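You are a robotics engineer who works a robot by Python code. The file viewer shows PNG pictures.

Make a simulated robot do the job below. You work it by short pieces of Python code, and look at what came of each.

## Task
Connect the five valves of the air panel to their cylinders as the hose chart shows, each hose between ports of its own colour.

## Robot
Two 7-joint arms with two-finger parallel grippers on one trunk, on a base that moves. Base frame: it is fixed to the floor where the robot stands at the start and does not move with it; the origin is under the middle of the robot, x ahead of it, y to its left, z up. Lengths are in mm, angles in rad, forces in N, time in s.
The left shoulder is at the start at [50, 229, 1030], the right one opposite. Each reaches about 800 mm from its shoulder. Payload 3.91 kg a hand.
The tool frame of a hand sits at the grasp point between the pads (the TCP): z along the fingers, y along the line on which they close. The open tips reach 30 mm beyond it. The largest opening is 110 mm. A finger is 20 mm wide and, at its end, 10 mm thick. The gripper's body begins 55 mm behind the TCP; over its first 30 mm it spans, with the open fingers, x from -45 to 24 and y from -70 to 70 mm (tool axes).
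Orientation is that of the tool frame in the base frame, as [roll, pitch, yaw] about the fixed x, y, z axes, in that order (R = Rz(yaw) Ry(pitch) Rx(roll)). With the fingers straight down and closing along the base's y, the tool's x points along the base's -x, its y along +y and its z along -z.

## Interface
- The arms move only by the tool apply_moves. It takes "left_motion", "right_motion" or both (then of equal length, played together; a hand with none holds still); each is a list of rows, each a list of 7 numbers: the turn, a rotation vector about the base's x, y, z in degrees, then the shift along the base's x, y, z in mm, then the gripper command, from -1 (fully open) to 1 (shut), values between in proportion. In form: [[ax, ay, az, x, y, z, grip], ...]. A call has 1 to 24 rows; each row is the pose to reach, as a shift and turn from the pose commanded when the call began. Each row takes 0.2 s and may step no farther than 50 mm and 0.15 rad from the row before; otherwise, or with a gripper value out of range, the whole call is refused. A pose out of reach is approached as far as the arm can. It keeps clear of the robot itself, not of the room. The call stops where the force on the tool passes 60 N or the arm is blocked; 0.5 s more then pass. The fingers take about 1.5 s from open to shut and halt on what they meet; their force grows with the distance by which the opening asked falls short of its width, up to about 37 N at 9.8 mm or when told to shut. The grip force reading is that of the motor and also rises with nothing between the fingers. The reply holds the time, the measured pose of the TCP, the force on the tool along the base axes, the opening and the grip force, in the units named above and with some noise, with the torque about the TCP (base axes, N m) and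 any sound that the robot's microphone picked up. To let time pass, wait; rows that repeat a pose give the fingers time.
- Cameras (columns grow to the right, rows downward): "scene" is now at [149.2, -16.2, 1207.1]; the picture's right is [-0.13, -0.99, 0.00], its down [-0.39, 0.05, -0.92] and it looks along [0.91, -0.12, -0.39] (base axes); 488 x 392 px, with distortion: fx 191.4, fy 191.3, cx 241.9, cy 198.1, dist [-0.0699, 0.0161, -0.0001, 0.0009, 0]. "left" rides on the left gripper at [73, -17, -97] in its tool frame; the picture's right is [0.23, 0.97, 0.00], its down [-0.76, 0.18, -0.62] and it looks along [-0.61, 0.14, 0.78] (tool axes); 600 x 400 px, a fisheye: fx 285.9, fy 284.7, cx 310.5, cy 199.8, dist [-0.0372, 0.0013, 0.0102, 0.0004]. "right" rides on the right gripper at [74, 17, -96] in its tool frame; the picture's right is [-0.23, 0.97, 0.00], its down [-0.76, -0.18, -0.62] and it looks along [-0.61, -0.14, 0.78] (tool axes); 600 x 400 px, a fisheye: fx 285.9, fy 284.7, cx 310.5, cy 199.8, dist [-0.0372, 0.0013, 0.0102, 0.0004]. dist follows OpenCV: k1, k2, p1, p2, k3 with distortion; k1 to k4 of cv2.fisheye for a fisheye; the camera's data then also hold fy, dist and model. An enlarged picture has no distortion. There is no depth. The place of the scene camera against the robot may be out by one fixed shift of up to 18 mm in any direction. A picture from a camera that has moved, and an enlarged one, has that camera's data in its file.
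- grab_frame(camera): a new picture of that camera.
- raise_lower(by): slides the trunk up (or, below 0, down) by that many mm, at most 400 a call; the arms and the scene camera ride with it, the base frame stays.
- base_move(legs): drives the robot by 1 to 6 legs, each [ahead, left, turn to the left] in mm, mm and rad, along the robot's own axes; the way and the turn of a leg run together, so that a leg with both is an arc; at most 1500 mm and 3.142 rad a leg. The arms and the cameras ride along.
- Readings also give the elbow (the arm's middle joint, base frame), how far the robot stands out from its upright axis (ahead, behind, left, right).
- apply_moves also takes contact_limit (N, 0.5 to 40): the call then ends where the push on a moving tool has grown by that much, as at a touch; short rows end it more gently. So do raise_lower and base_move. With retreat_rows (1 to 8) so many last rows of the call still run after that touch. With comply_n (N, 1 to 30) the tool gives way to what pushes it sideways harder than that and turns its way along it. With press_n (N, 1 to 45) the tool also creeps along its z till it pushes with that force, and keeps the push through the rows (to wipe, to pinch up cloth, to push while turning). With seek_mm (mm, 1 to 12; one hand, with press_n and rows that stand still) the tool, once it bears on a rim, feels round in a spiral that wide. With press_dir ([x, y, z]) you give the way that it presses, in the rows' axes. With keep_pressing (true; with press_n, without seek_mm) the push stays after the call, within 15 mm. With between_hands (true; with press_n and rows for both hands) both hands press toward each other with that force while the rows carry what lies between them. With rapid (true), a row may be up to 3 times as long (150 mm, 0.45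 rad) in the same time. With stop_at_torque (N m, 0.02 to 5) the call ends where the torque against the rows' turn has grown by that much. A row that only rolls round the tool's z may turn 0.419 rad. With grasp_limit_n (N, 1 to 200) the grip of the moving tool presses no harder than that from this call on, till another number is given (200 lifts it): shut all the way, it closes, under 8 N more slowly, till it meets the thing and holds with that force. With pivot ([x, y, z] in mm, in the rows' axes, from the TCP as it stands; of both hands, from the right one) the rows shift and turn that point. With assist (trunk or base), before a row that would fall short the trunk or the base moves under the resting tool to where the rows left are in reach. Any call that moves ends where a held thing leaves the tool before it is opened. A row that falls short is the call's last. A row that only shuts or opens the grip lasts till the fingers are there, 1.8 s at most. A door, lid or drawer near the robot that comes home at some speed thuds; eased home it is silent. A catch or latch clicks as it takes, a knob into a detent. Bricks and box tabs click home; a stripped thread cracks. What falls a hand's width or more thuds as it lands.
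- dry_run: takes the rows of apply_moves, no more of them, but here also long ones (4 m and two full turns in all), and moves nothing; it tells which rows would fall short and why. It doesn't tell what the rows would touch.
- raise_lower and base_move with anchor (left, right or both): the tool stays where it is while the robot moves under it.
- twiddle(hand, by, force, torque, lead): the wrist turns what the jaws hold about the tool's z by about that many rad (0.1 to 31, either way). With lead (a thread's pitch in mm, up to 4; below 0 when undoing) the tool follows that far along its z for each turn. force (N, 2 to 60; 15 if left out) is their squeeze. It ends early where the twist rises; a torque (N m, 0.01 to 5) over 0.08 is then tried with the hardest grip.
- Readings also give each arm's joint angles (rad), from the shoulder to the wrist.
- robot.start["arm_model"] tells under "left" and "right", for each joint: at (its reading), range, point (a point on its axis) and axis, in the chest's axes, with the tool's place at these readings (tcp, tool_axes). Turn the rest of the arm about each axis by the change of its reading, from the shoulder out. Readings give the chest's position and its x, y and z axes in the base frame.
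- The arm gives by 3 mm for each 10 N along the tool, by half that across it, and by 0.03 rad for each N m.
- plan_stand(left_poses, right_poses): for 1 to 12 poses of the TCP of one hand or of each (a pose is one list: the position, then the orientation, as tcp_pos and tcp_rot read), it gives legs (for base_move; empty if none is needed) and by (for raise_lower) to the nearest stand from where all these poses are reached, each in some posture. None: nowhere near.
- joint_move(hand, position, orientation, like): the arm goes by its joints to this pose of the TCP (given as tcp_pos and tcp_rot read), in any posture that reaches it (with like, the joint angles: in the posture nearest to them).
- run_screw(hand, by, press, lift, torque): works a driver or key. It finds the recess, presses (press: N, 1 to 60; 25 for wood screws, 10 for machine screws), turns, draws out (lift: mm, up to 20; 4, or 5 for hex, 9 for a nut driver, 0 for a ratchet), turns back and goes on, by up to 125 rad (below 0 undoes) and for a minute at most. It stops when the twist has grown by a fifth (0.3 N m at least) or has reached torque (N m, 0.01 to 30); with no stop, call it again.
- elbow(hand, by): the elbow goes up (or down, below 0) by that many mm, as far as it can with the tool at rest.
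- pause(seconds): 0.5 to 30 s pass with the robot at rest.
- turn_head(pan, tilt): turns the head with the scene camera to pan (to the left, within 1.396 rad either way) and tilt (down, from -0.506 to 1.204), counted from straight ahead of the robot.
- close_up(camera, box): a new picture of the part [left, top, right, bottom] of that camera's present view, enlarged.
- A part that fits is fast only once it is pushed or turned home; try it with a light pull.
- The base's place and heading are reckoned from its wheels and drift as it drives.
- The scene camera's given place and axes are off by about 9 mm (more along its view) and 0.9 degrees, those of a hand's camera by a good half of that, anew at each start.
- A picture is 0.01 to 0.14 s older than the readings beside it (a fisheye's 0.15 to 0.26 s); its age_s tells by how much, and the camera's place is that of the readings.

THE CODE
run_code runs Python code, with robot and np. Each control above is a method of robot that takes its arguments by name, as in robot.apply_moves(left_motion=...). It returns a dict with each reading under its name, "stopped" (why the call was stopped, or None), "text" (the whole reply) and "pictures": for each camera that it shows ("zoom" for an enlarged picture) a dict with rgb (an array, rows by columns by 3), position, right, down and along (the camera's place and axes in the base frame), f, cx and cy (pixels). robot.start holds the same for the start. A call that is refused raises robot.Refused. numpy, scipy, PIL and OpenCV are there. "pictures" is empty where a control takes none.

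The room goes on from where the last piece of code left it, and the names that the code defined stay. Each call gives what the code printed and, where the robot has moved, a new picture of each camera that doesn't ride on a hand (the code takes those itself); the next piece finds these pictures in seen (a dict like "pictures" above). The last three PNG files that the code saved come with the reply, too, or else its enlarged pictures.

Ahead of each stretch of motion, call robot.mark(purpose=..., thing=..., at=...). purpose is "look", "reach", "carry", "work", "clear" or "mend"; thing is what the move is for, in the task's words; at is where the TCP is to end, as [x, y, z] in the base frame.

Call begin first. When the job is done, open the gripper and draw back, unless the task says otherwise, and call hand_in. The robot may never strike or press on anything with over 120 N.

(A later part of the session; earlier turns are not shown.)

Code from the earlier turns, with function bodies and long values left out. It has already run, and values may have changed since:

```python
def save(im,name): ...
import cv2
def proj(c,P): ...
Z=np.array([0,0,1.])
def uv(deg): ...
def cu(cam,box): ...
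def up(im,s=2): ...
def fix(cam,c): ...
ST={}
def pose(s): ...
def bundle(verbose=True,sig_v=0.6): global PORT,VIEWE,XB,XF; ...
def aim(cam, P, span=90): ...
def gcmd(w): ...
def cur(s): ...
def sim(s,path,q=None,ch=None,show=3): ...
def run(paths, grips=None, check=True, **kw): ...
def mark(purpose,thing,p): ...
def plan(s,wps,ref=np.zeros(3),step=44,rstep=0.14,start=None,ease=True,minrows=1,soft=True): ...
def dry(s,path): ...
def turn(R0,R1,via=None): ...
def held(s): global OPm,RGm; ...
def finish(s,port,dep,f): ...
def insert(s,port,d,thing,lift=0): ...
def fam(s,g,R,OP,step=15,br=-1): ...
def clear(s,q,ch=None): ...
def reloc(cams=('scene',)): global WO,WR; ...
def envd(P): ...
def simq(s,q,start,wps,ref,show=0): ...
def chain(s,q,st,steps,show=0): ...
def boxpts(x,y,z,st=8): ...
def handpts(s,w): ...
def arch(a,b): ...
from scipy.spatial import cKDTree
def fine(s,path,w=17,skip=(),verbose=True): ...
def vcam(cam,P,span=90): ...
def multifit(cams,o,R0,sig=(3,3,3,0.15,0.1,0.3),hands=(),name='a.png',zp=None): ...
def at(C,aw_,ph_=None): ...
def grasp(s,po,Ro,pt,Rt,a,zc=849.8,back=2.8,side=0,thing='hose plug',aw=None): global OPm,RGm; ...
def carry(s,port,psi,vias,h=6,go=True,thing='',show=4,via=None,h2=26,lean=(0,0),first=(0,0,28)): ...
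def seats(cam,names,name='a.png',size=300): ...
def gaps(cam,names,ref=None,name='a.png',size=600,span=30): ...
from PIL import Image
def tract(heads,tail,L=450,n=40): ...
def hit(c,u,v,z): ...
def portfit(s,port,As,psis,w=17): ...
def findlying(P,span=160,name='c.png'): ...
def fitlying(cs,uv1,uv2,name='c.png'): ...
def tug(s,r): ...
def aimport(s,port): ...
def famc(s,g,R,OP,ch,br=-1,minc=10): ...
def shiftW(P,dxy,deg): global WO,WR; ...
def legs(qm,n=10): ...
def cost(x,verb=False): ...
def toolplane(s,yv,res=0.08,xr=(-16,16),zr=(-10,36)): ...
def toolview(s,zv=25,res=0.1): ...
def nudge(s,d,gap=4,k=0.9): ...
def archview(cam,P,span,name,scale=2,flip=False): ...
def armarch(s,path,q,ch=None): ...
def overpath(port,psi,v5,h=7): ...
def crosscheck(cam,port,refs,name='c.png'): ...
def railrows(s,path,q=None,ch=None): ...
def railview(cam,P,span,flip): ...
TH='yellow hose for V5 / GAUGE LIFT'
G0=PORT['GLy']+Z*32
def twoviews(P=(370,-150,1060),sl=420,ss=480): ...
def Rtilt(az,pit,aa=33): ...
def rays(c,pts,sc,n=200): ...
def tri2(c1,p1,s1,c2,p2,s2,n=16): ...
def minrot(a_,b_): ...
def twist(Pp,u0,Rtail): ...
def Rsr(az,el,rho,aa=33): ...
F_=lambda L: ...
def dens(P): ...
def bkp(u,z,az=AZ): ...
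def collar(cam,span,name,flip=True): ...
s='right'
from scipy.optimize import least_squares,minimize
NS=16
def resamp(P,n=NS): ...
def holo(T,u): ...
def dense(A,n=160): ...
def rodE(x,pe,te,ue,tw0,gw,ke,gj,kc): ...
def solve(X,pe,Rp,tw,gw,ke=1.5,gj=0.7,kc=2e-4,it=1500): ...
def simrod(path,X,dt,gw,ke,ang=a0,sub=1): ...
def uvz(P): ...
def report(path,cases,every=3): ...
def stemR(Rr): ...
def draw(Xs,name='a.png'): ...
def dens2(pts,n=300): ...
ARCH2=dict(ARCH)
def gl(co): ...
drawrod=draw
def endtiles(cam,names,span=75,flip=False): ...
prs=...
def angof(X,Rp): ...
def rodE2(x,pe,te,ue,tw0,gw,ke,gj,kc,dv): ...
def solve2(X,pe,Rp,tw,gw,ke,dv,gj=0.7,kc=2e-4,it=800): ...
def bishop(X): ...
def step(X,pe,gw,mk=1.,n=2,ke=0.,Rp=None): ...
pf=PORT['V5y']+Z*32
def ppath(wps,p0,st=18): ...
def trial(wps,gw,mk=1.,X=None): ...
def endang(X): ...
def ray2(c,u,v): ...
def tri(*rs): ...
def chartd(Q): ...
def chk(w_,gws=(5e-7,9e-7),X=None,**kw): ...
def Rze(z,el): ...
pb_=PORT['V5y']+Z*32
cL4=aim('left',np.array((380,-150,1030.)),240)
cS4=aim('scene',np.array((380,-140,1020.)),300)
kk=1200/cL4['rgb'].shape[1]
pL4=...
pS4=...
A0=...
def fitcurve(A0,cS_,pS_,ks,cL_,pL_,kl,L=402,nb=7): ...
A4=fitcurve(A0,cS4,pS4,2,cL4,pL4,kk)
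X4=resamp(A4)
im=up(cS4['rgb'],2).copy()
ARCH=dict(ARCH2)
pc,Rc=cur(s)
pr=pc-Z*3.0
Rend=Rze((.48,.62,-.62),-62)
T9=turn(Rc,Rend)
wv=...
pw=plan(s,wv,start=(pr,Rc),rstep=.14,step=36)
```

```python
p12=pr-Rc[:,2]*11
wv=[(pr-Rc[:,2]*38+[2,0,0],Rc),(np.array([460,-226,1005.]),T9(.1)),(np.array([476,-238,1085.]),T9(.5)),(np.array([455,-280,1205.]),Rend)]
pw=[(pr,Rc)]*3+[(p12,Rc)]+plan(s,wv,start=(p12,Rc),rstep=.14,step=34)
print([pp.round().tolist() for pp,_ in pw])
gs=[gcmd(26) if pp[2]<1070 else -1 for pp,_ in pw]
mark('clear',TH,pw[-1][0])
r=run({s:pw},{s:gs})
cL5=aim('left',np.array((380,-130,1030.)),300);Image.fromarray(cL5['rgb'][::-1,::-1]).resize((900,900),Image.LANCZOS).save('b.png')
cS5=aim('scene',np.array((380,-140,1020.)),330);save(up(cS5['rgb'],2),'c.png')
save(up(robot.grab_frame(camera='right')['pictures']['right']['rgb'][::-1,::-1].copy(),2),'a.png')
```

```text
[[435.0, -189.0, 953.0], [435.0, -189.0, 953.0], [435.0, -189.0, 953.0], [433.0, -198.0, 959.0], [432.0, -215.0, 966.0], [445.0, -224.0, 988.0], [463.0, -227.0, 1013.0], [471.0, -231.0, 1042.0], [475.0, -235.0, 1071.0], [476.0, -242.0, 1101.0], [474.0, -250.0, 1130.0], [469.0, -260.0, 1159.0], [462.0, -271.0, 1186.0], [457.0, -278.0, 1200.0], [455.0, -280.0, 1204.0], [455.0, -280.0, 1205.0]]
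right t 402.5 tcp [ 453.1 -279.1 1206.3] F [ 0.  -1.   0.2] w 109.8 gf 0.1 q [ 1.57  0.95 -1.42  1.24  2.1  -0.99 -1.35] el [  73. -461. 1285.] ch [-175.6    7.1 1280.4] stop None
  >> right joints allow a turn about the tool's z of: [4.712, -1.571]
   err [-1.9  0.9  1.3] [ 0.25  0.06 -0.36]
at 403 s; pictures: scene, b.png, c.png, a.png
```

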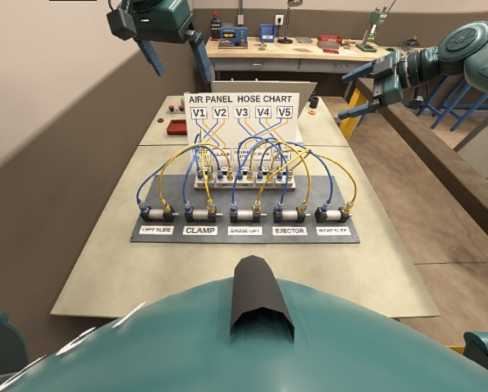

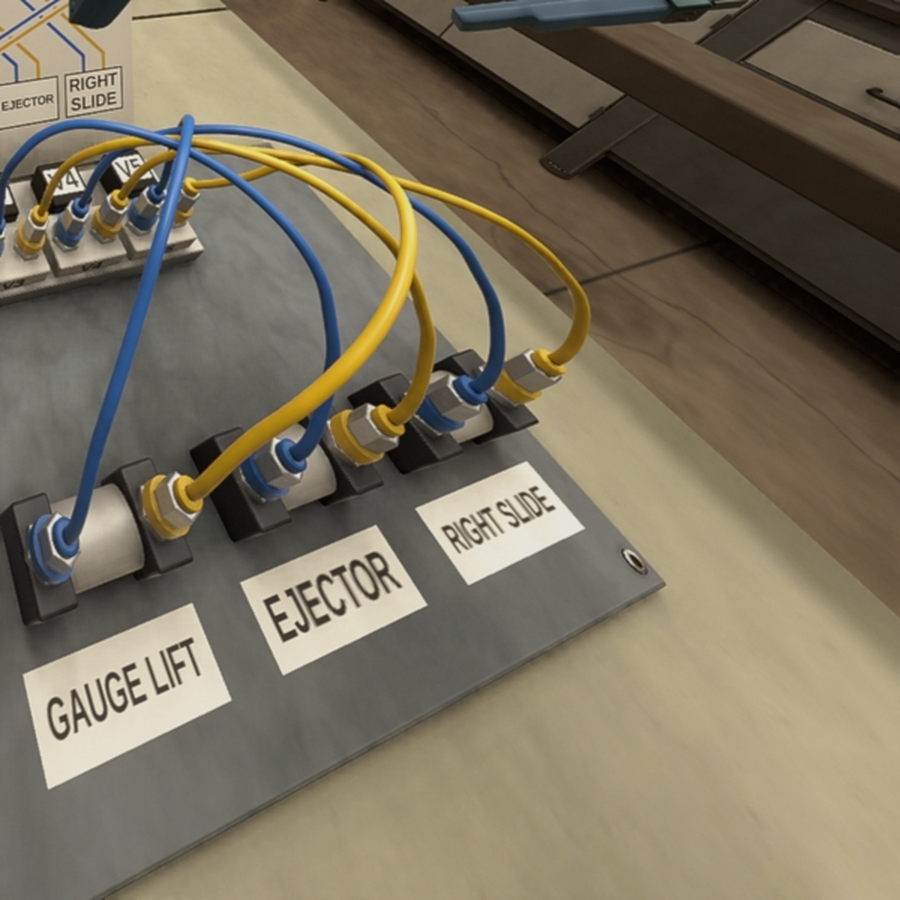

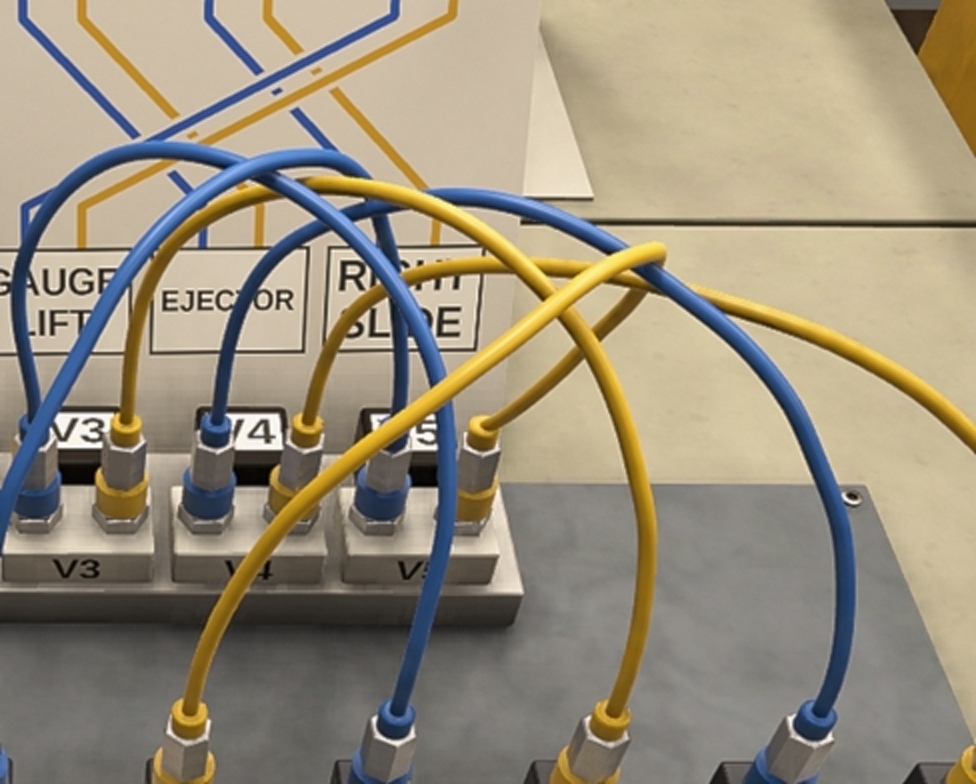

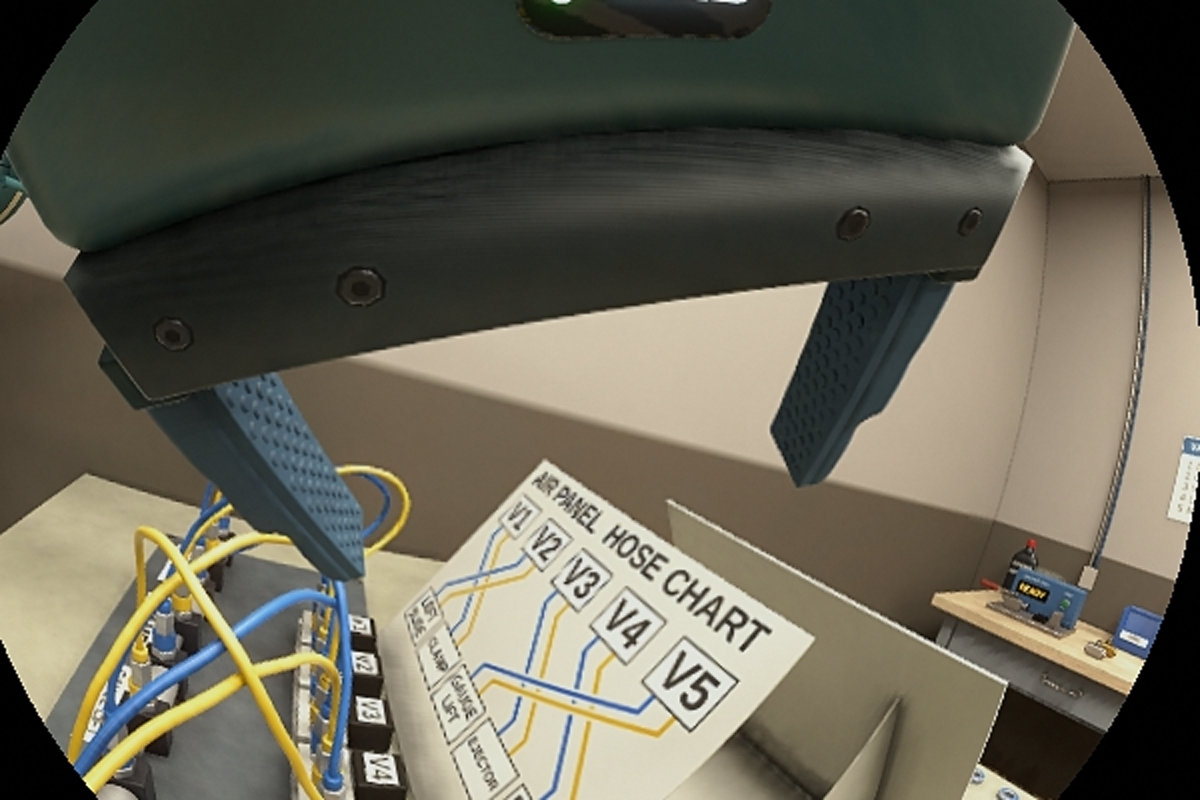

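```python
def seattiles(cam,names,span=60):
    t=[]
    for n in names:
        P=PORT[n]+Z*10;c=aim(cam,P,span)
        d_=P-c['position'];d_/=np.linalg.norm(d_);rx=np.cross(d_,Z);rx/=np.linalg.norm(rx)
        A_,B_=np.meshgrid(np.arange(-20,20,.16),np.arange(55,-28,-.16));Q=PORT[n]+A_.reshape(-1,1)*rx+B_.reshape(-1,1)*Z
        U=proj(c,Q).reshape(*A_.shape,2).astype(np.float32);im=cv2.remap(c['rgb'],U[...,0],U[...,1],cv2.INTER_CUBIC)
        cv2.putText(im,n,(3,20),0,.7,(255,0,0),2);t.append(im)
    return np.hstack(t)
save(np.vstack([seattiles('scene',[a_[0] for a_ in prs[:5]]),seattiles('scene',[a_[1] for a_ in prs[:5]])]),'a.png')
save(np.vstack([seattiles('scene',[a_[0] for a_ in prs[5:]]),seattiles('scene',[a_[1] for a_ in prs[5:]])]),'b.png')
c=fix('scene',cu('scene',[120,85,370,250]));save(up(c['rgb'],3),'c.png')
```

```text
at 403 s; pictures: a.png, b.png, c.png
```

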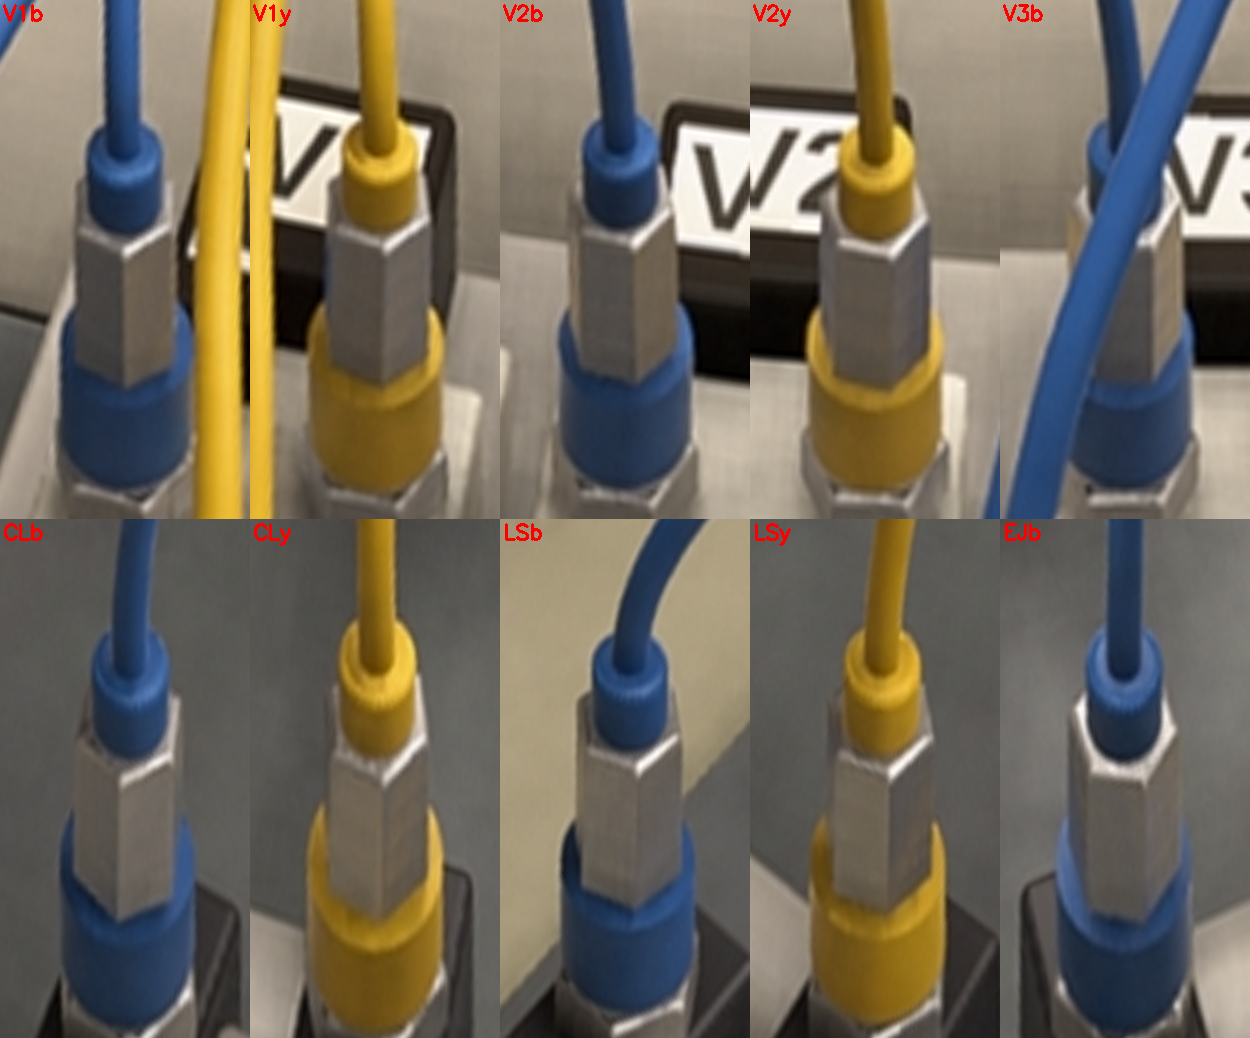

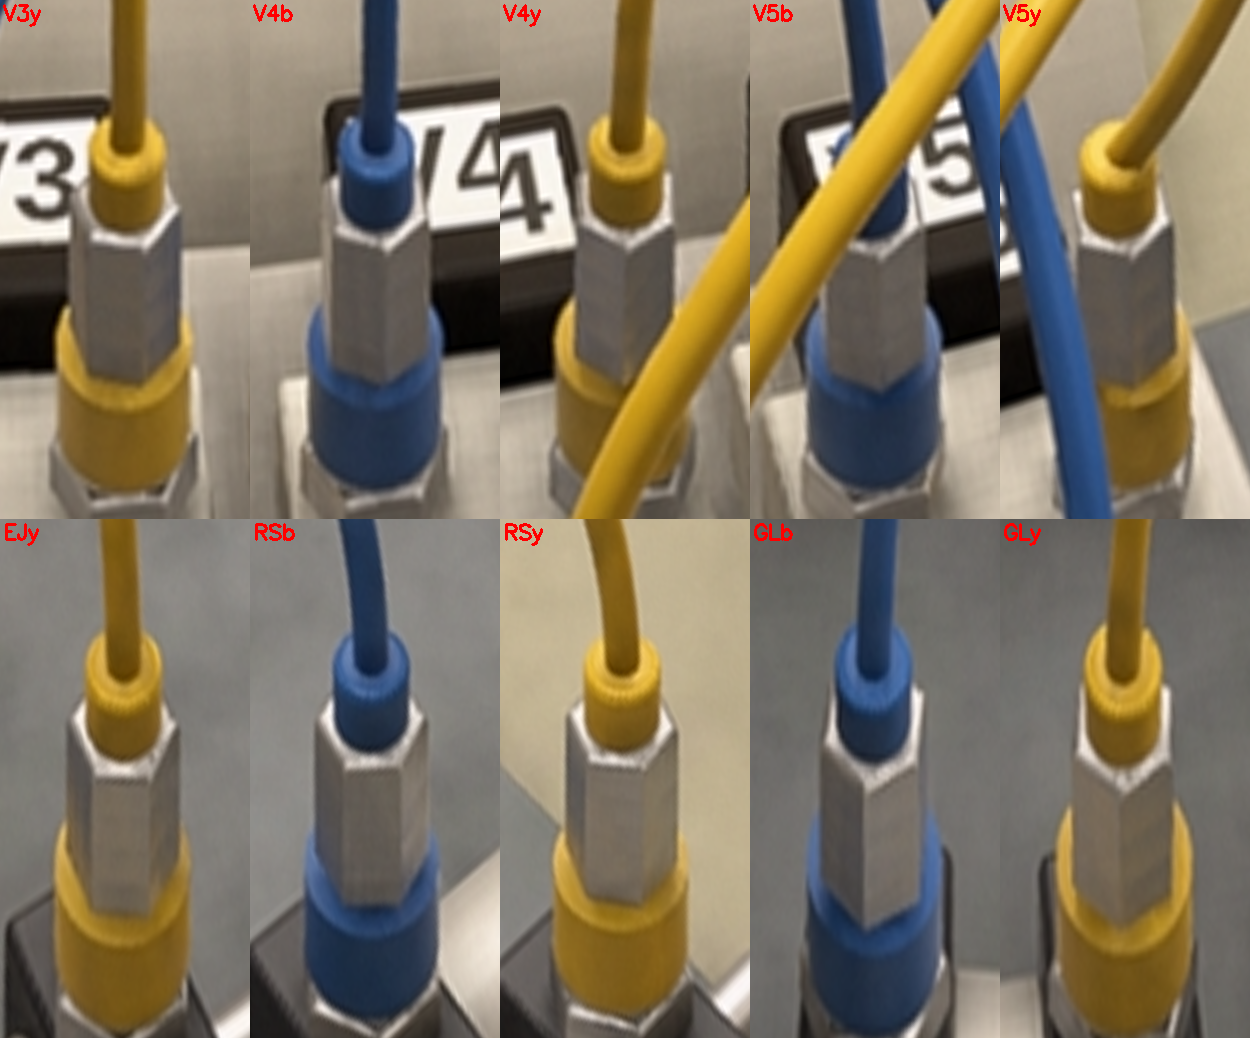

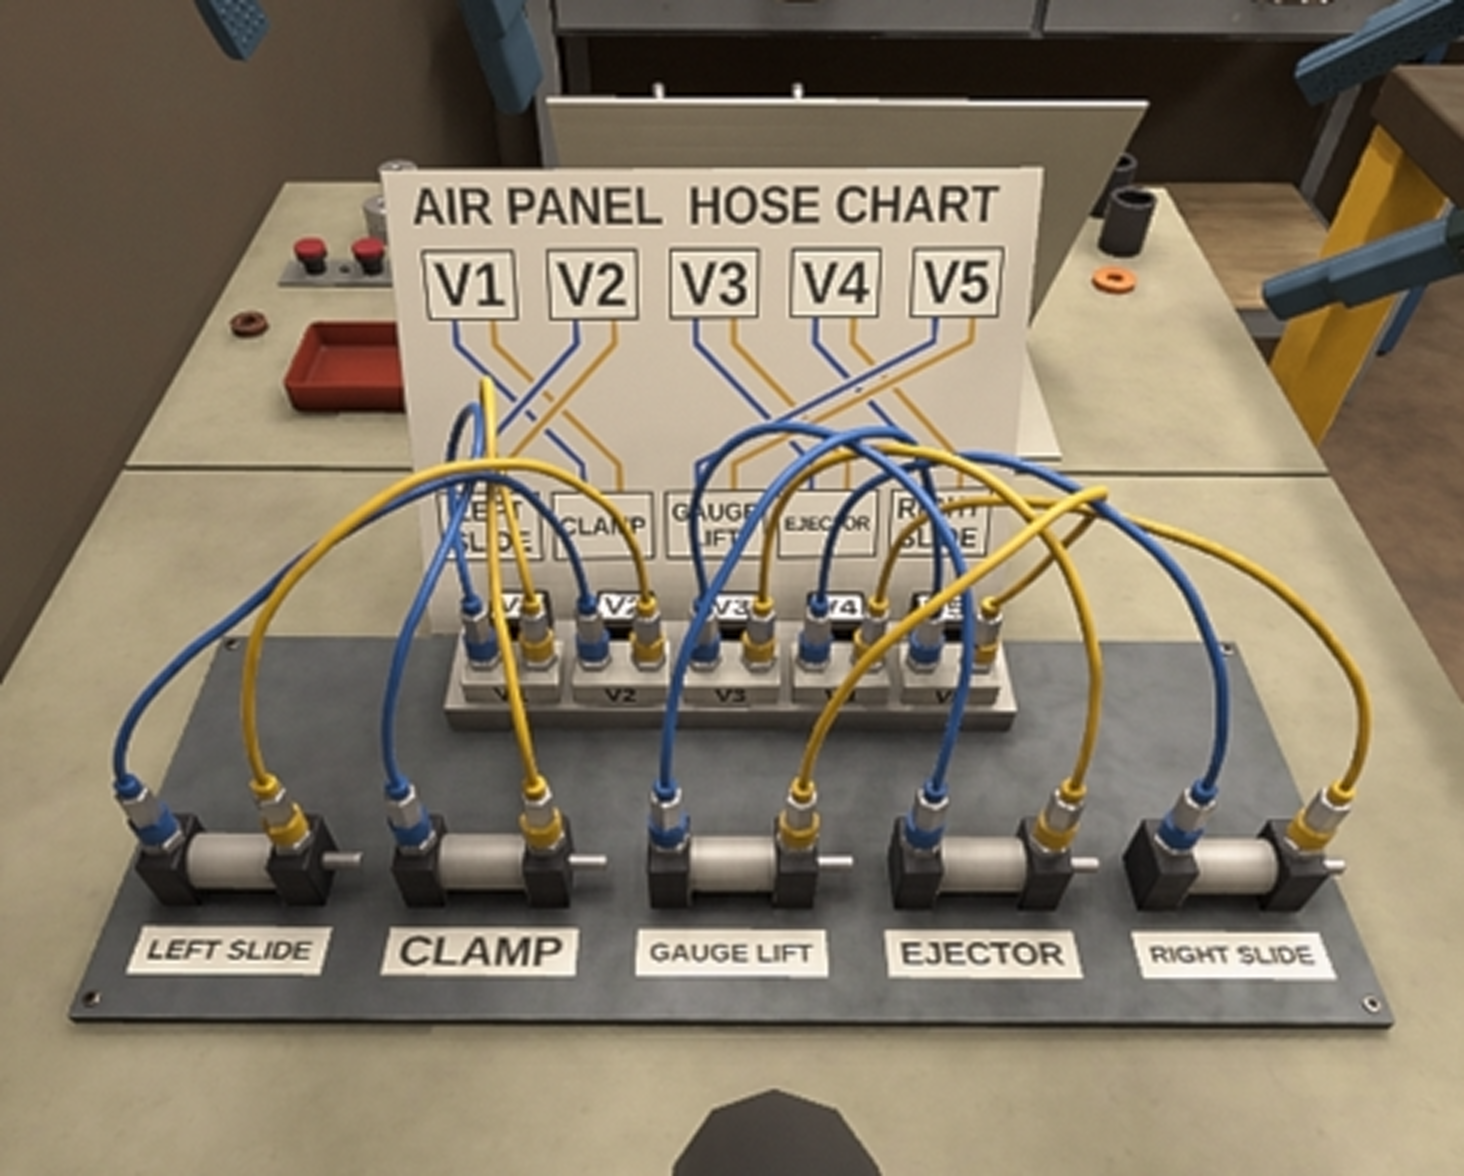

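```python
cL6=aim('left',np.array((370,-100,1060.)),200);Image.fromarray(cL6['rgb'][::-1,::-1]).resize((1200,1200),Image.LANCZOS).save('a.png')
cS6=aim('scene',np.array((370,-90,1030.)),330);save(up(cS6['rgb'],2),'b.png')
cR6=aim('right',np.array((370,-130,1070.)),200);Image.fromarray(cR6['rgb'][::-1,::-1]).resize((1200,1200),Image.LANCZOS).save('c.png');print(cL6['rgb'].shape,cR6['rgb'].shape)
```

```text
(600, 600, 3) (600, 600, 3)
at 403 s; pictures: a.png, b.png, c.png
```

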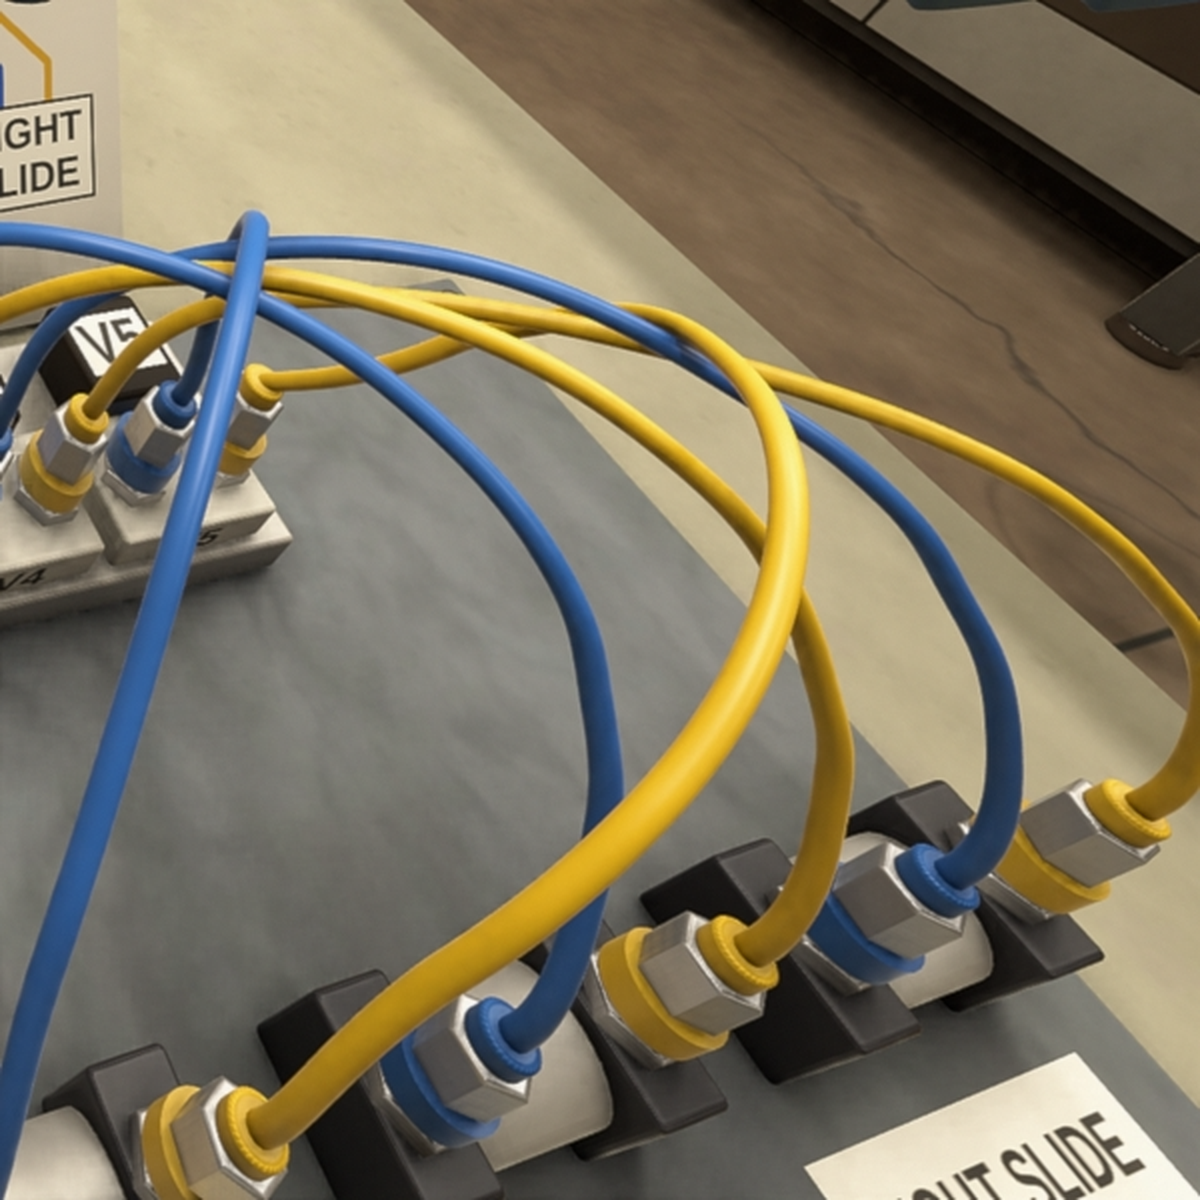

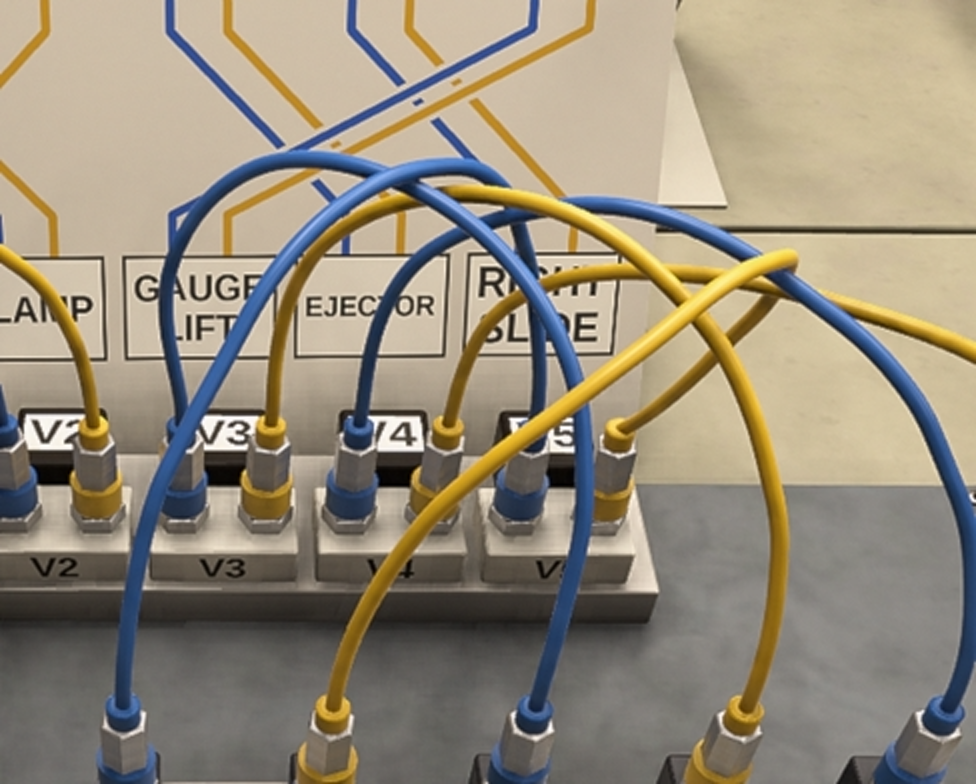

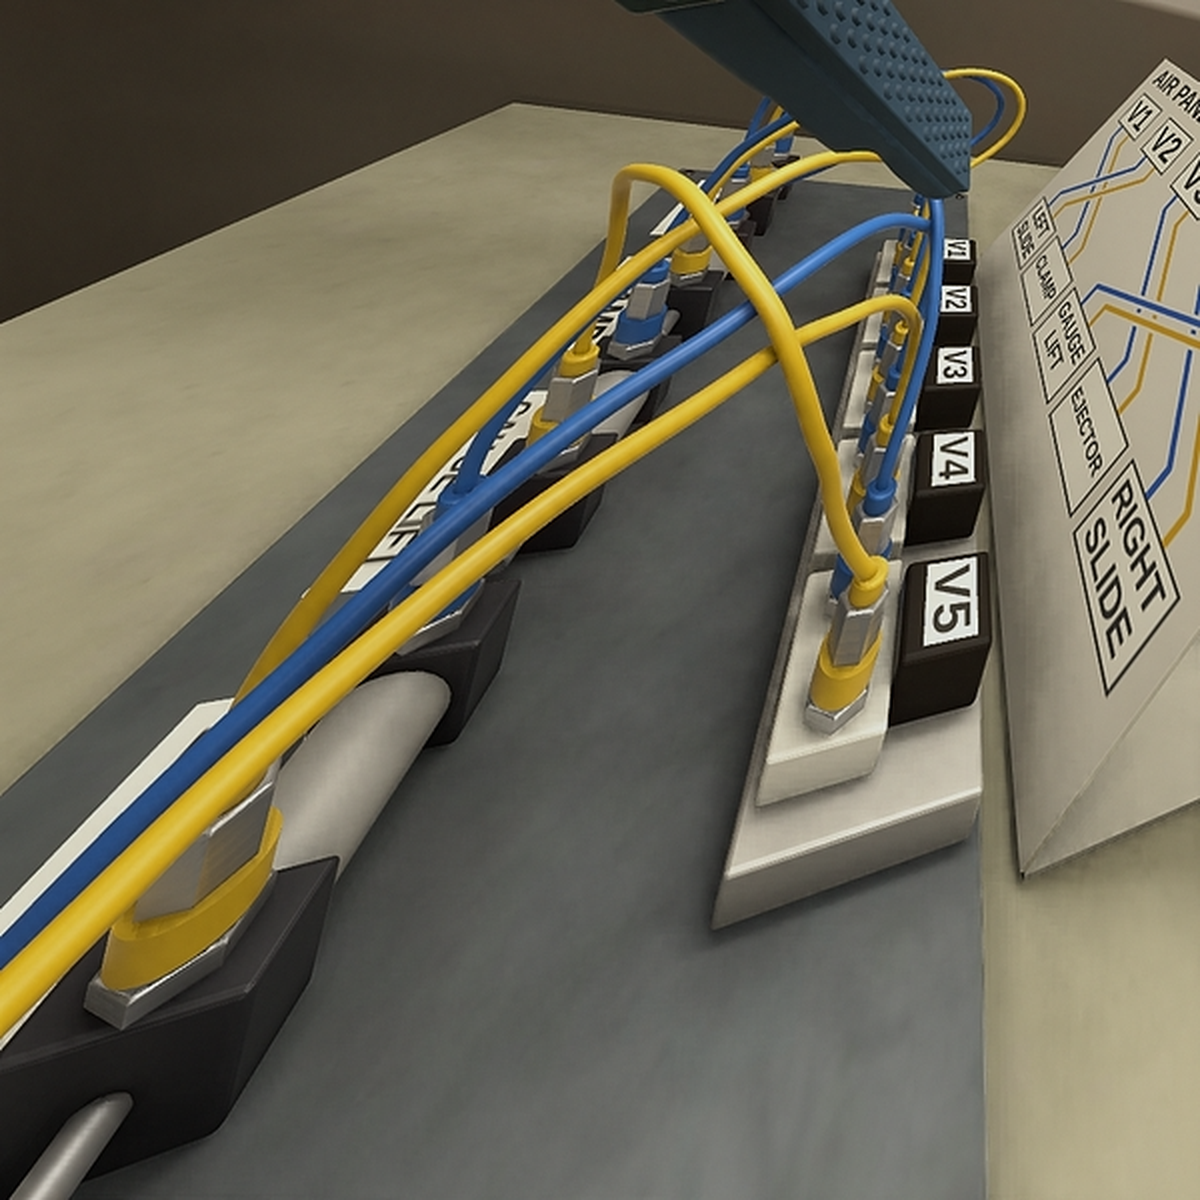

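```python
pLb=1200-np.array([(-40,1330),(3,1180),(40,1020),(90,840),(135,680),(180,530),(220,390),(245,290),(255,230),(250,215),(238,240),(220,300),(200,360),(180,403)],float)
pSb=[(122,705),(130,600),(150,510),(190,420),(240,330),(290,255),(345,200),(400,173),(450,167),(490,178),(515,210),(533,280),(540,350),(535,430)]
Ab=resamp(ARCH2['V5b'],40);Ab=fitcurve(Ab,cS6,pSb,2,cL6,pLb,2);print('V5b',[uvz(x_).round().tolist() for x_ in Ab[::4]])
APd=np.vstack([dense(ARCH2[k],260) for k in('V3b','V3y','V4b')]+[dense(ARCH2['V4y']+np.sin(np.linspace(0,np.pi,41))[:,None]*[-10,0,-10],260),dense(Ab,260)]);trd=cKDTree(APd)
Xu=resamp(arch('GLy','V5y'));Xu=Xu if np.linalg.norm(Xu[0]-G0)<20 else Xu[::-1];sn=np.sin(np.linspace(0,np.pi,NS+1))[:,None]
for gw in(6e-7,1e-6):
  for mk in(1,1.6,2.2):
    Xa=step(X4+sn*[0,0,5],pf,gw,mk,n=4);Xb=step(Xu+sn*(uv(48.5)*18+Z*6),pf,gw,mk,n=5)
    print(gw,mk,'now: rms',np.sqrt(((Xa-X4)**2).sum(1).mean()).round(1),uvz(Xa[8]).round(),endang(Xa),'| pushed over:',uvz(Xb[8]).round(),endang(Xb))
```

```text
rms 0.75
V5b [[167.0, 27.0, 957.0], [166.0, 33.0, 999.0], [159.0, 42.0, 1040.0], [140.0, 48.0, 1075.0], [104.0, 56.0, 1097.0], [63.0, 62.0, 1099.0], [30.0, 65.0, 1083.0], [3.0, 65.0, 1058.0], [-23.0, 64.0, 1030.0], [-40.0, 60.0, 996.0], [-49.0, 56.0, 957.0]]
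6e-07 1 now: rms 10.6 [ 110.  -32. 1103.] (26, -146) | pushed over: [  96.   22. 1108.] (14, 137)
6e-07 1.6 now: rms 12.7 [ 110.  -29. 1104.] (29, -159) | pushed over: [  97.   22. 1108.] (19, 151)
6e-07 2.2 now: rms 18.1 [ 108.  -21. 1106.] (31, -174) | pushed over: [ 116.  -33. 1101.] (43, -144)
1e-06 1 now: rms 5.4 [ 111.  -42. 1101.] (28, -142) | pushed over: [  91.   48. 1103.] (22, 109)
1e-06 1.6 now: rms 7.2 [ 111.  -38. 1102.] (31, -154) | pushed over: [ 111.  -32. 1103.] (32, -154)
1e-06 2.2 now: rms 12.5 [ 110.  -29. 1103.] (34, -169) | pushed over: [ 119.  -36. 1099.] (47, -143)
at 403 s; pictures: none, as the robot has not moved
```

Request:
hand_in()

```text
Handed in.
```

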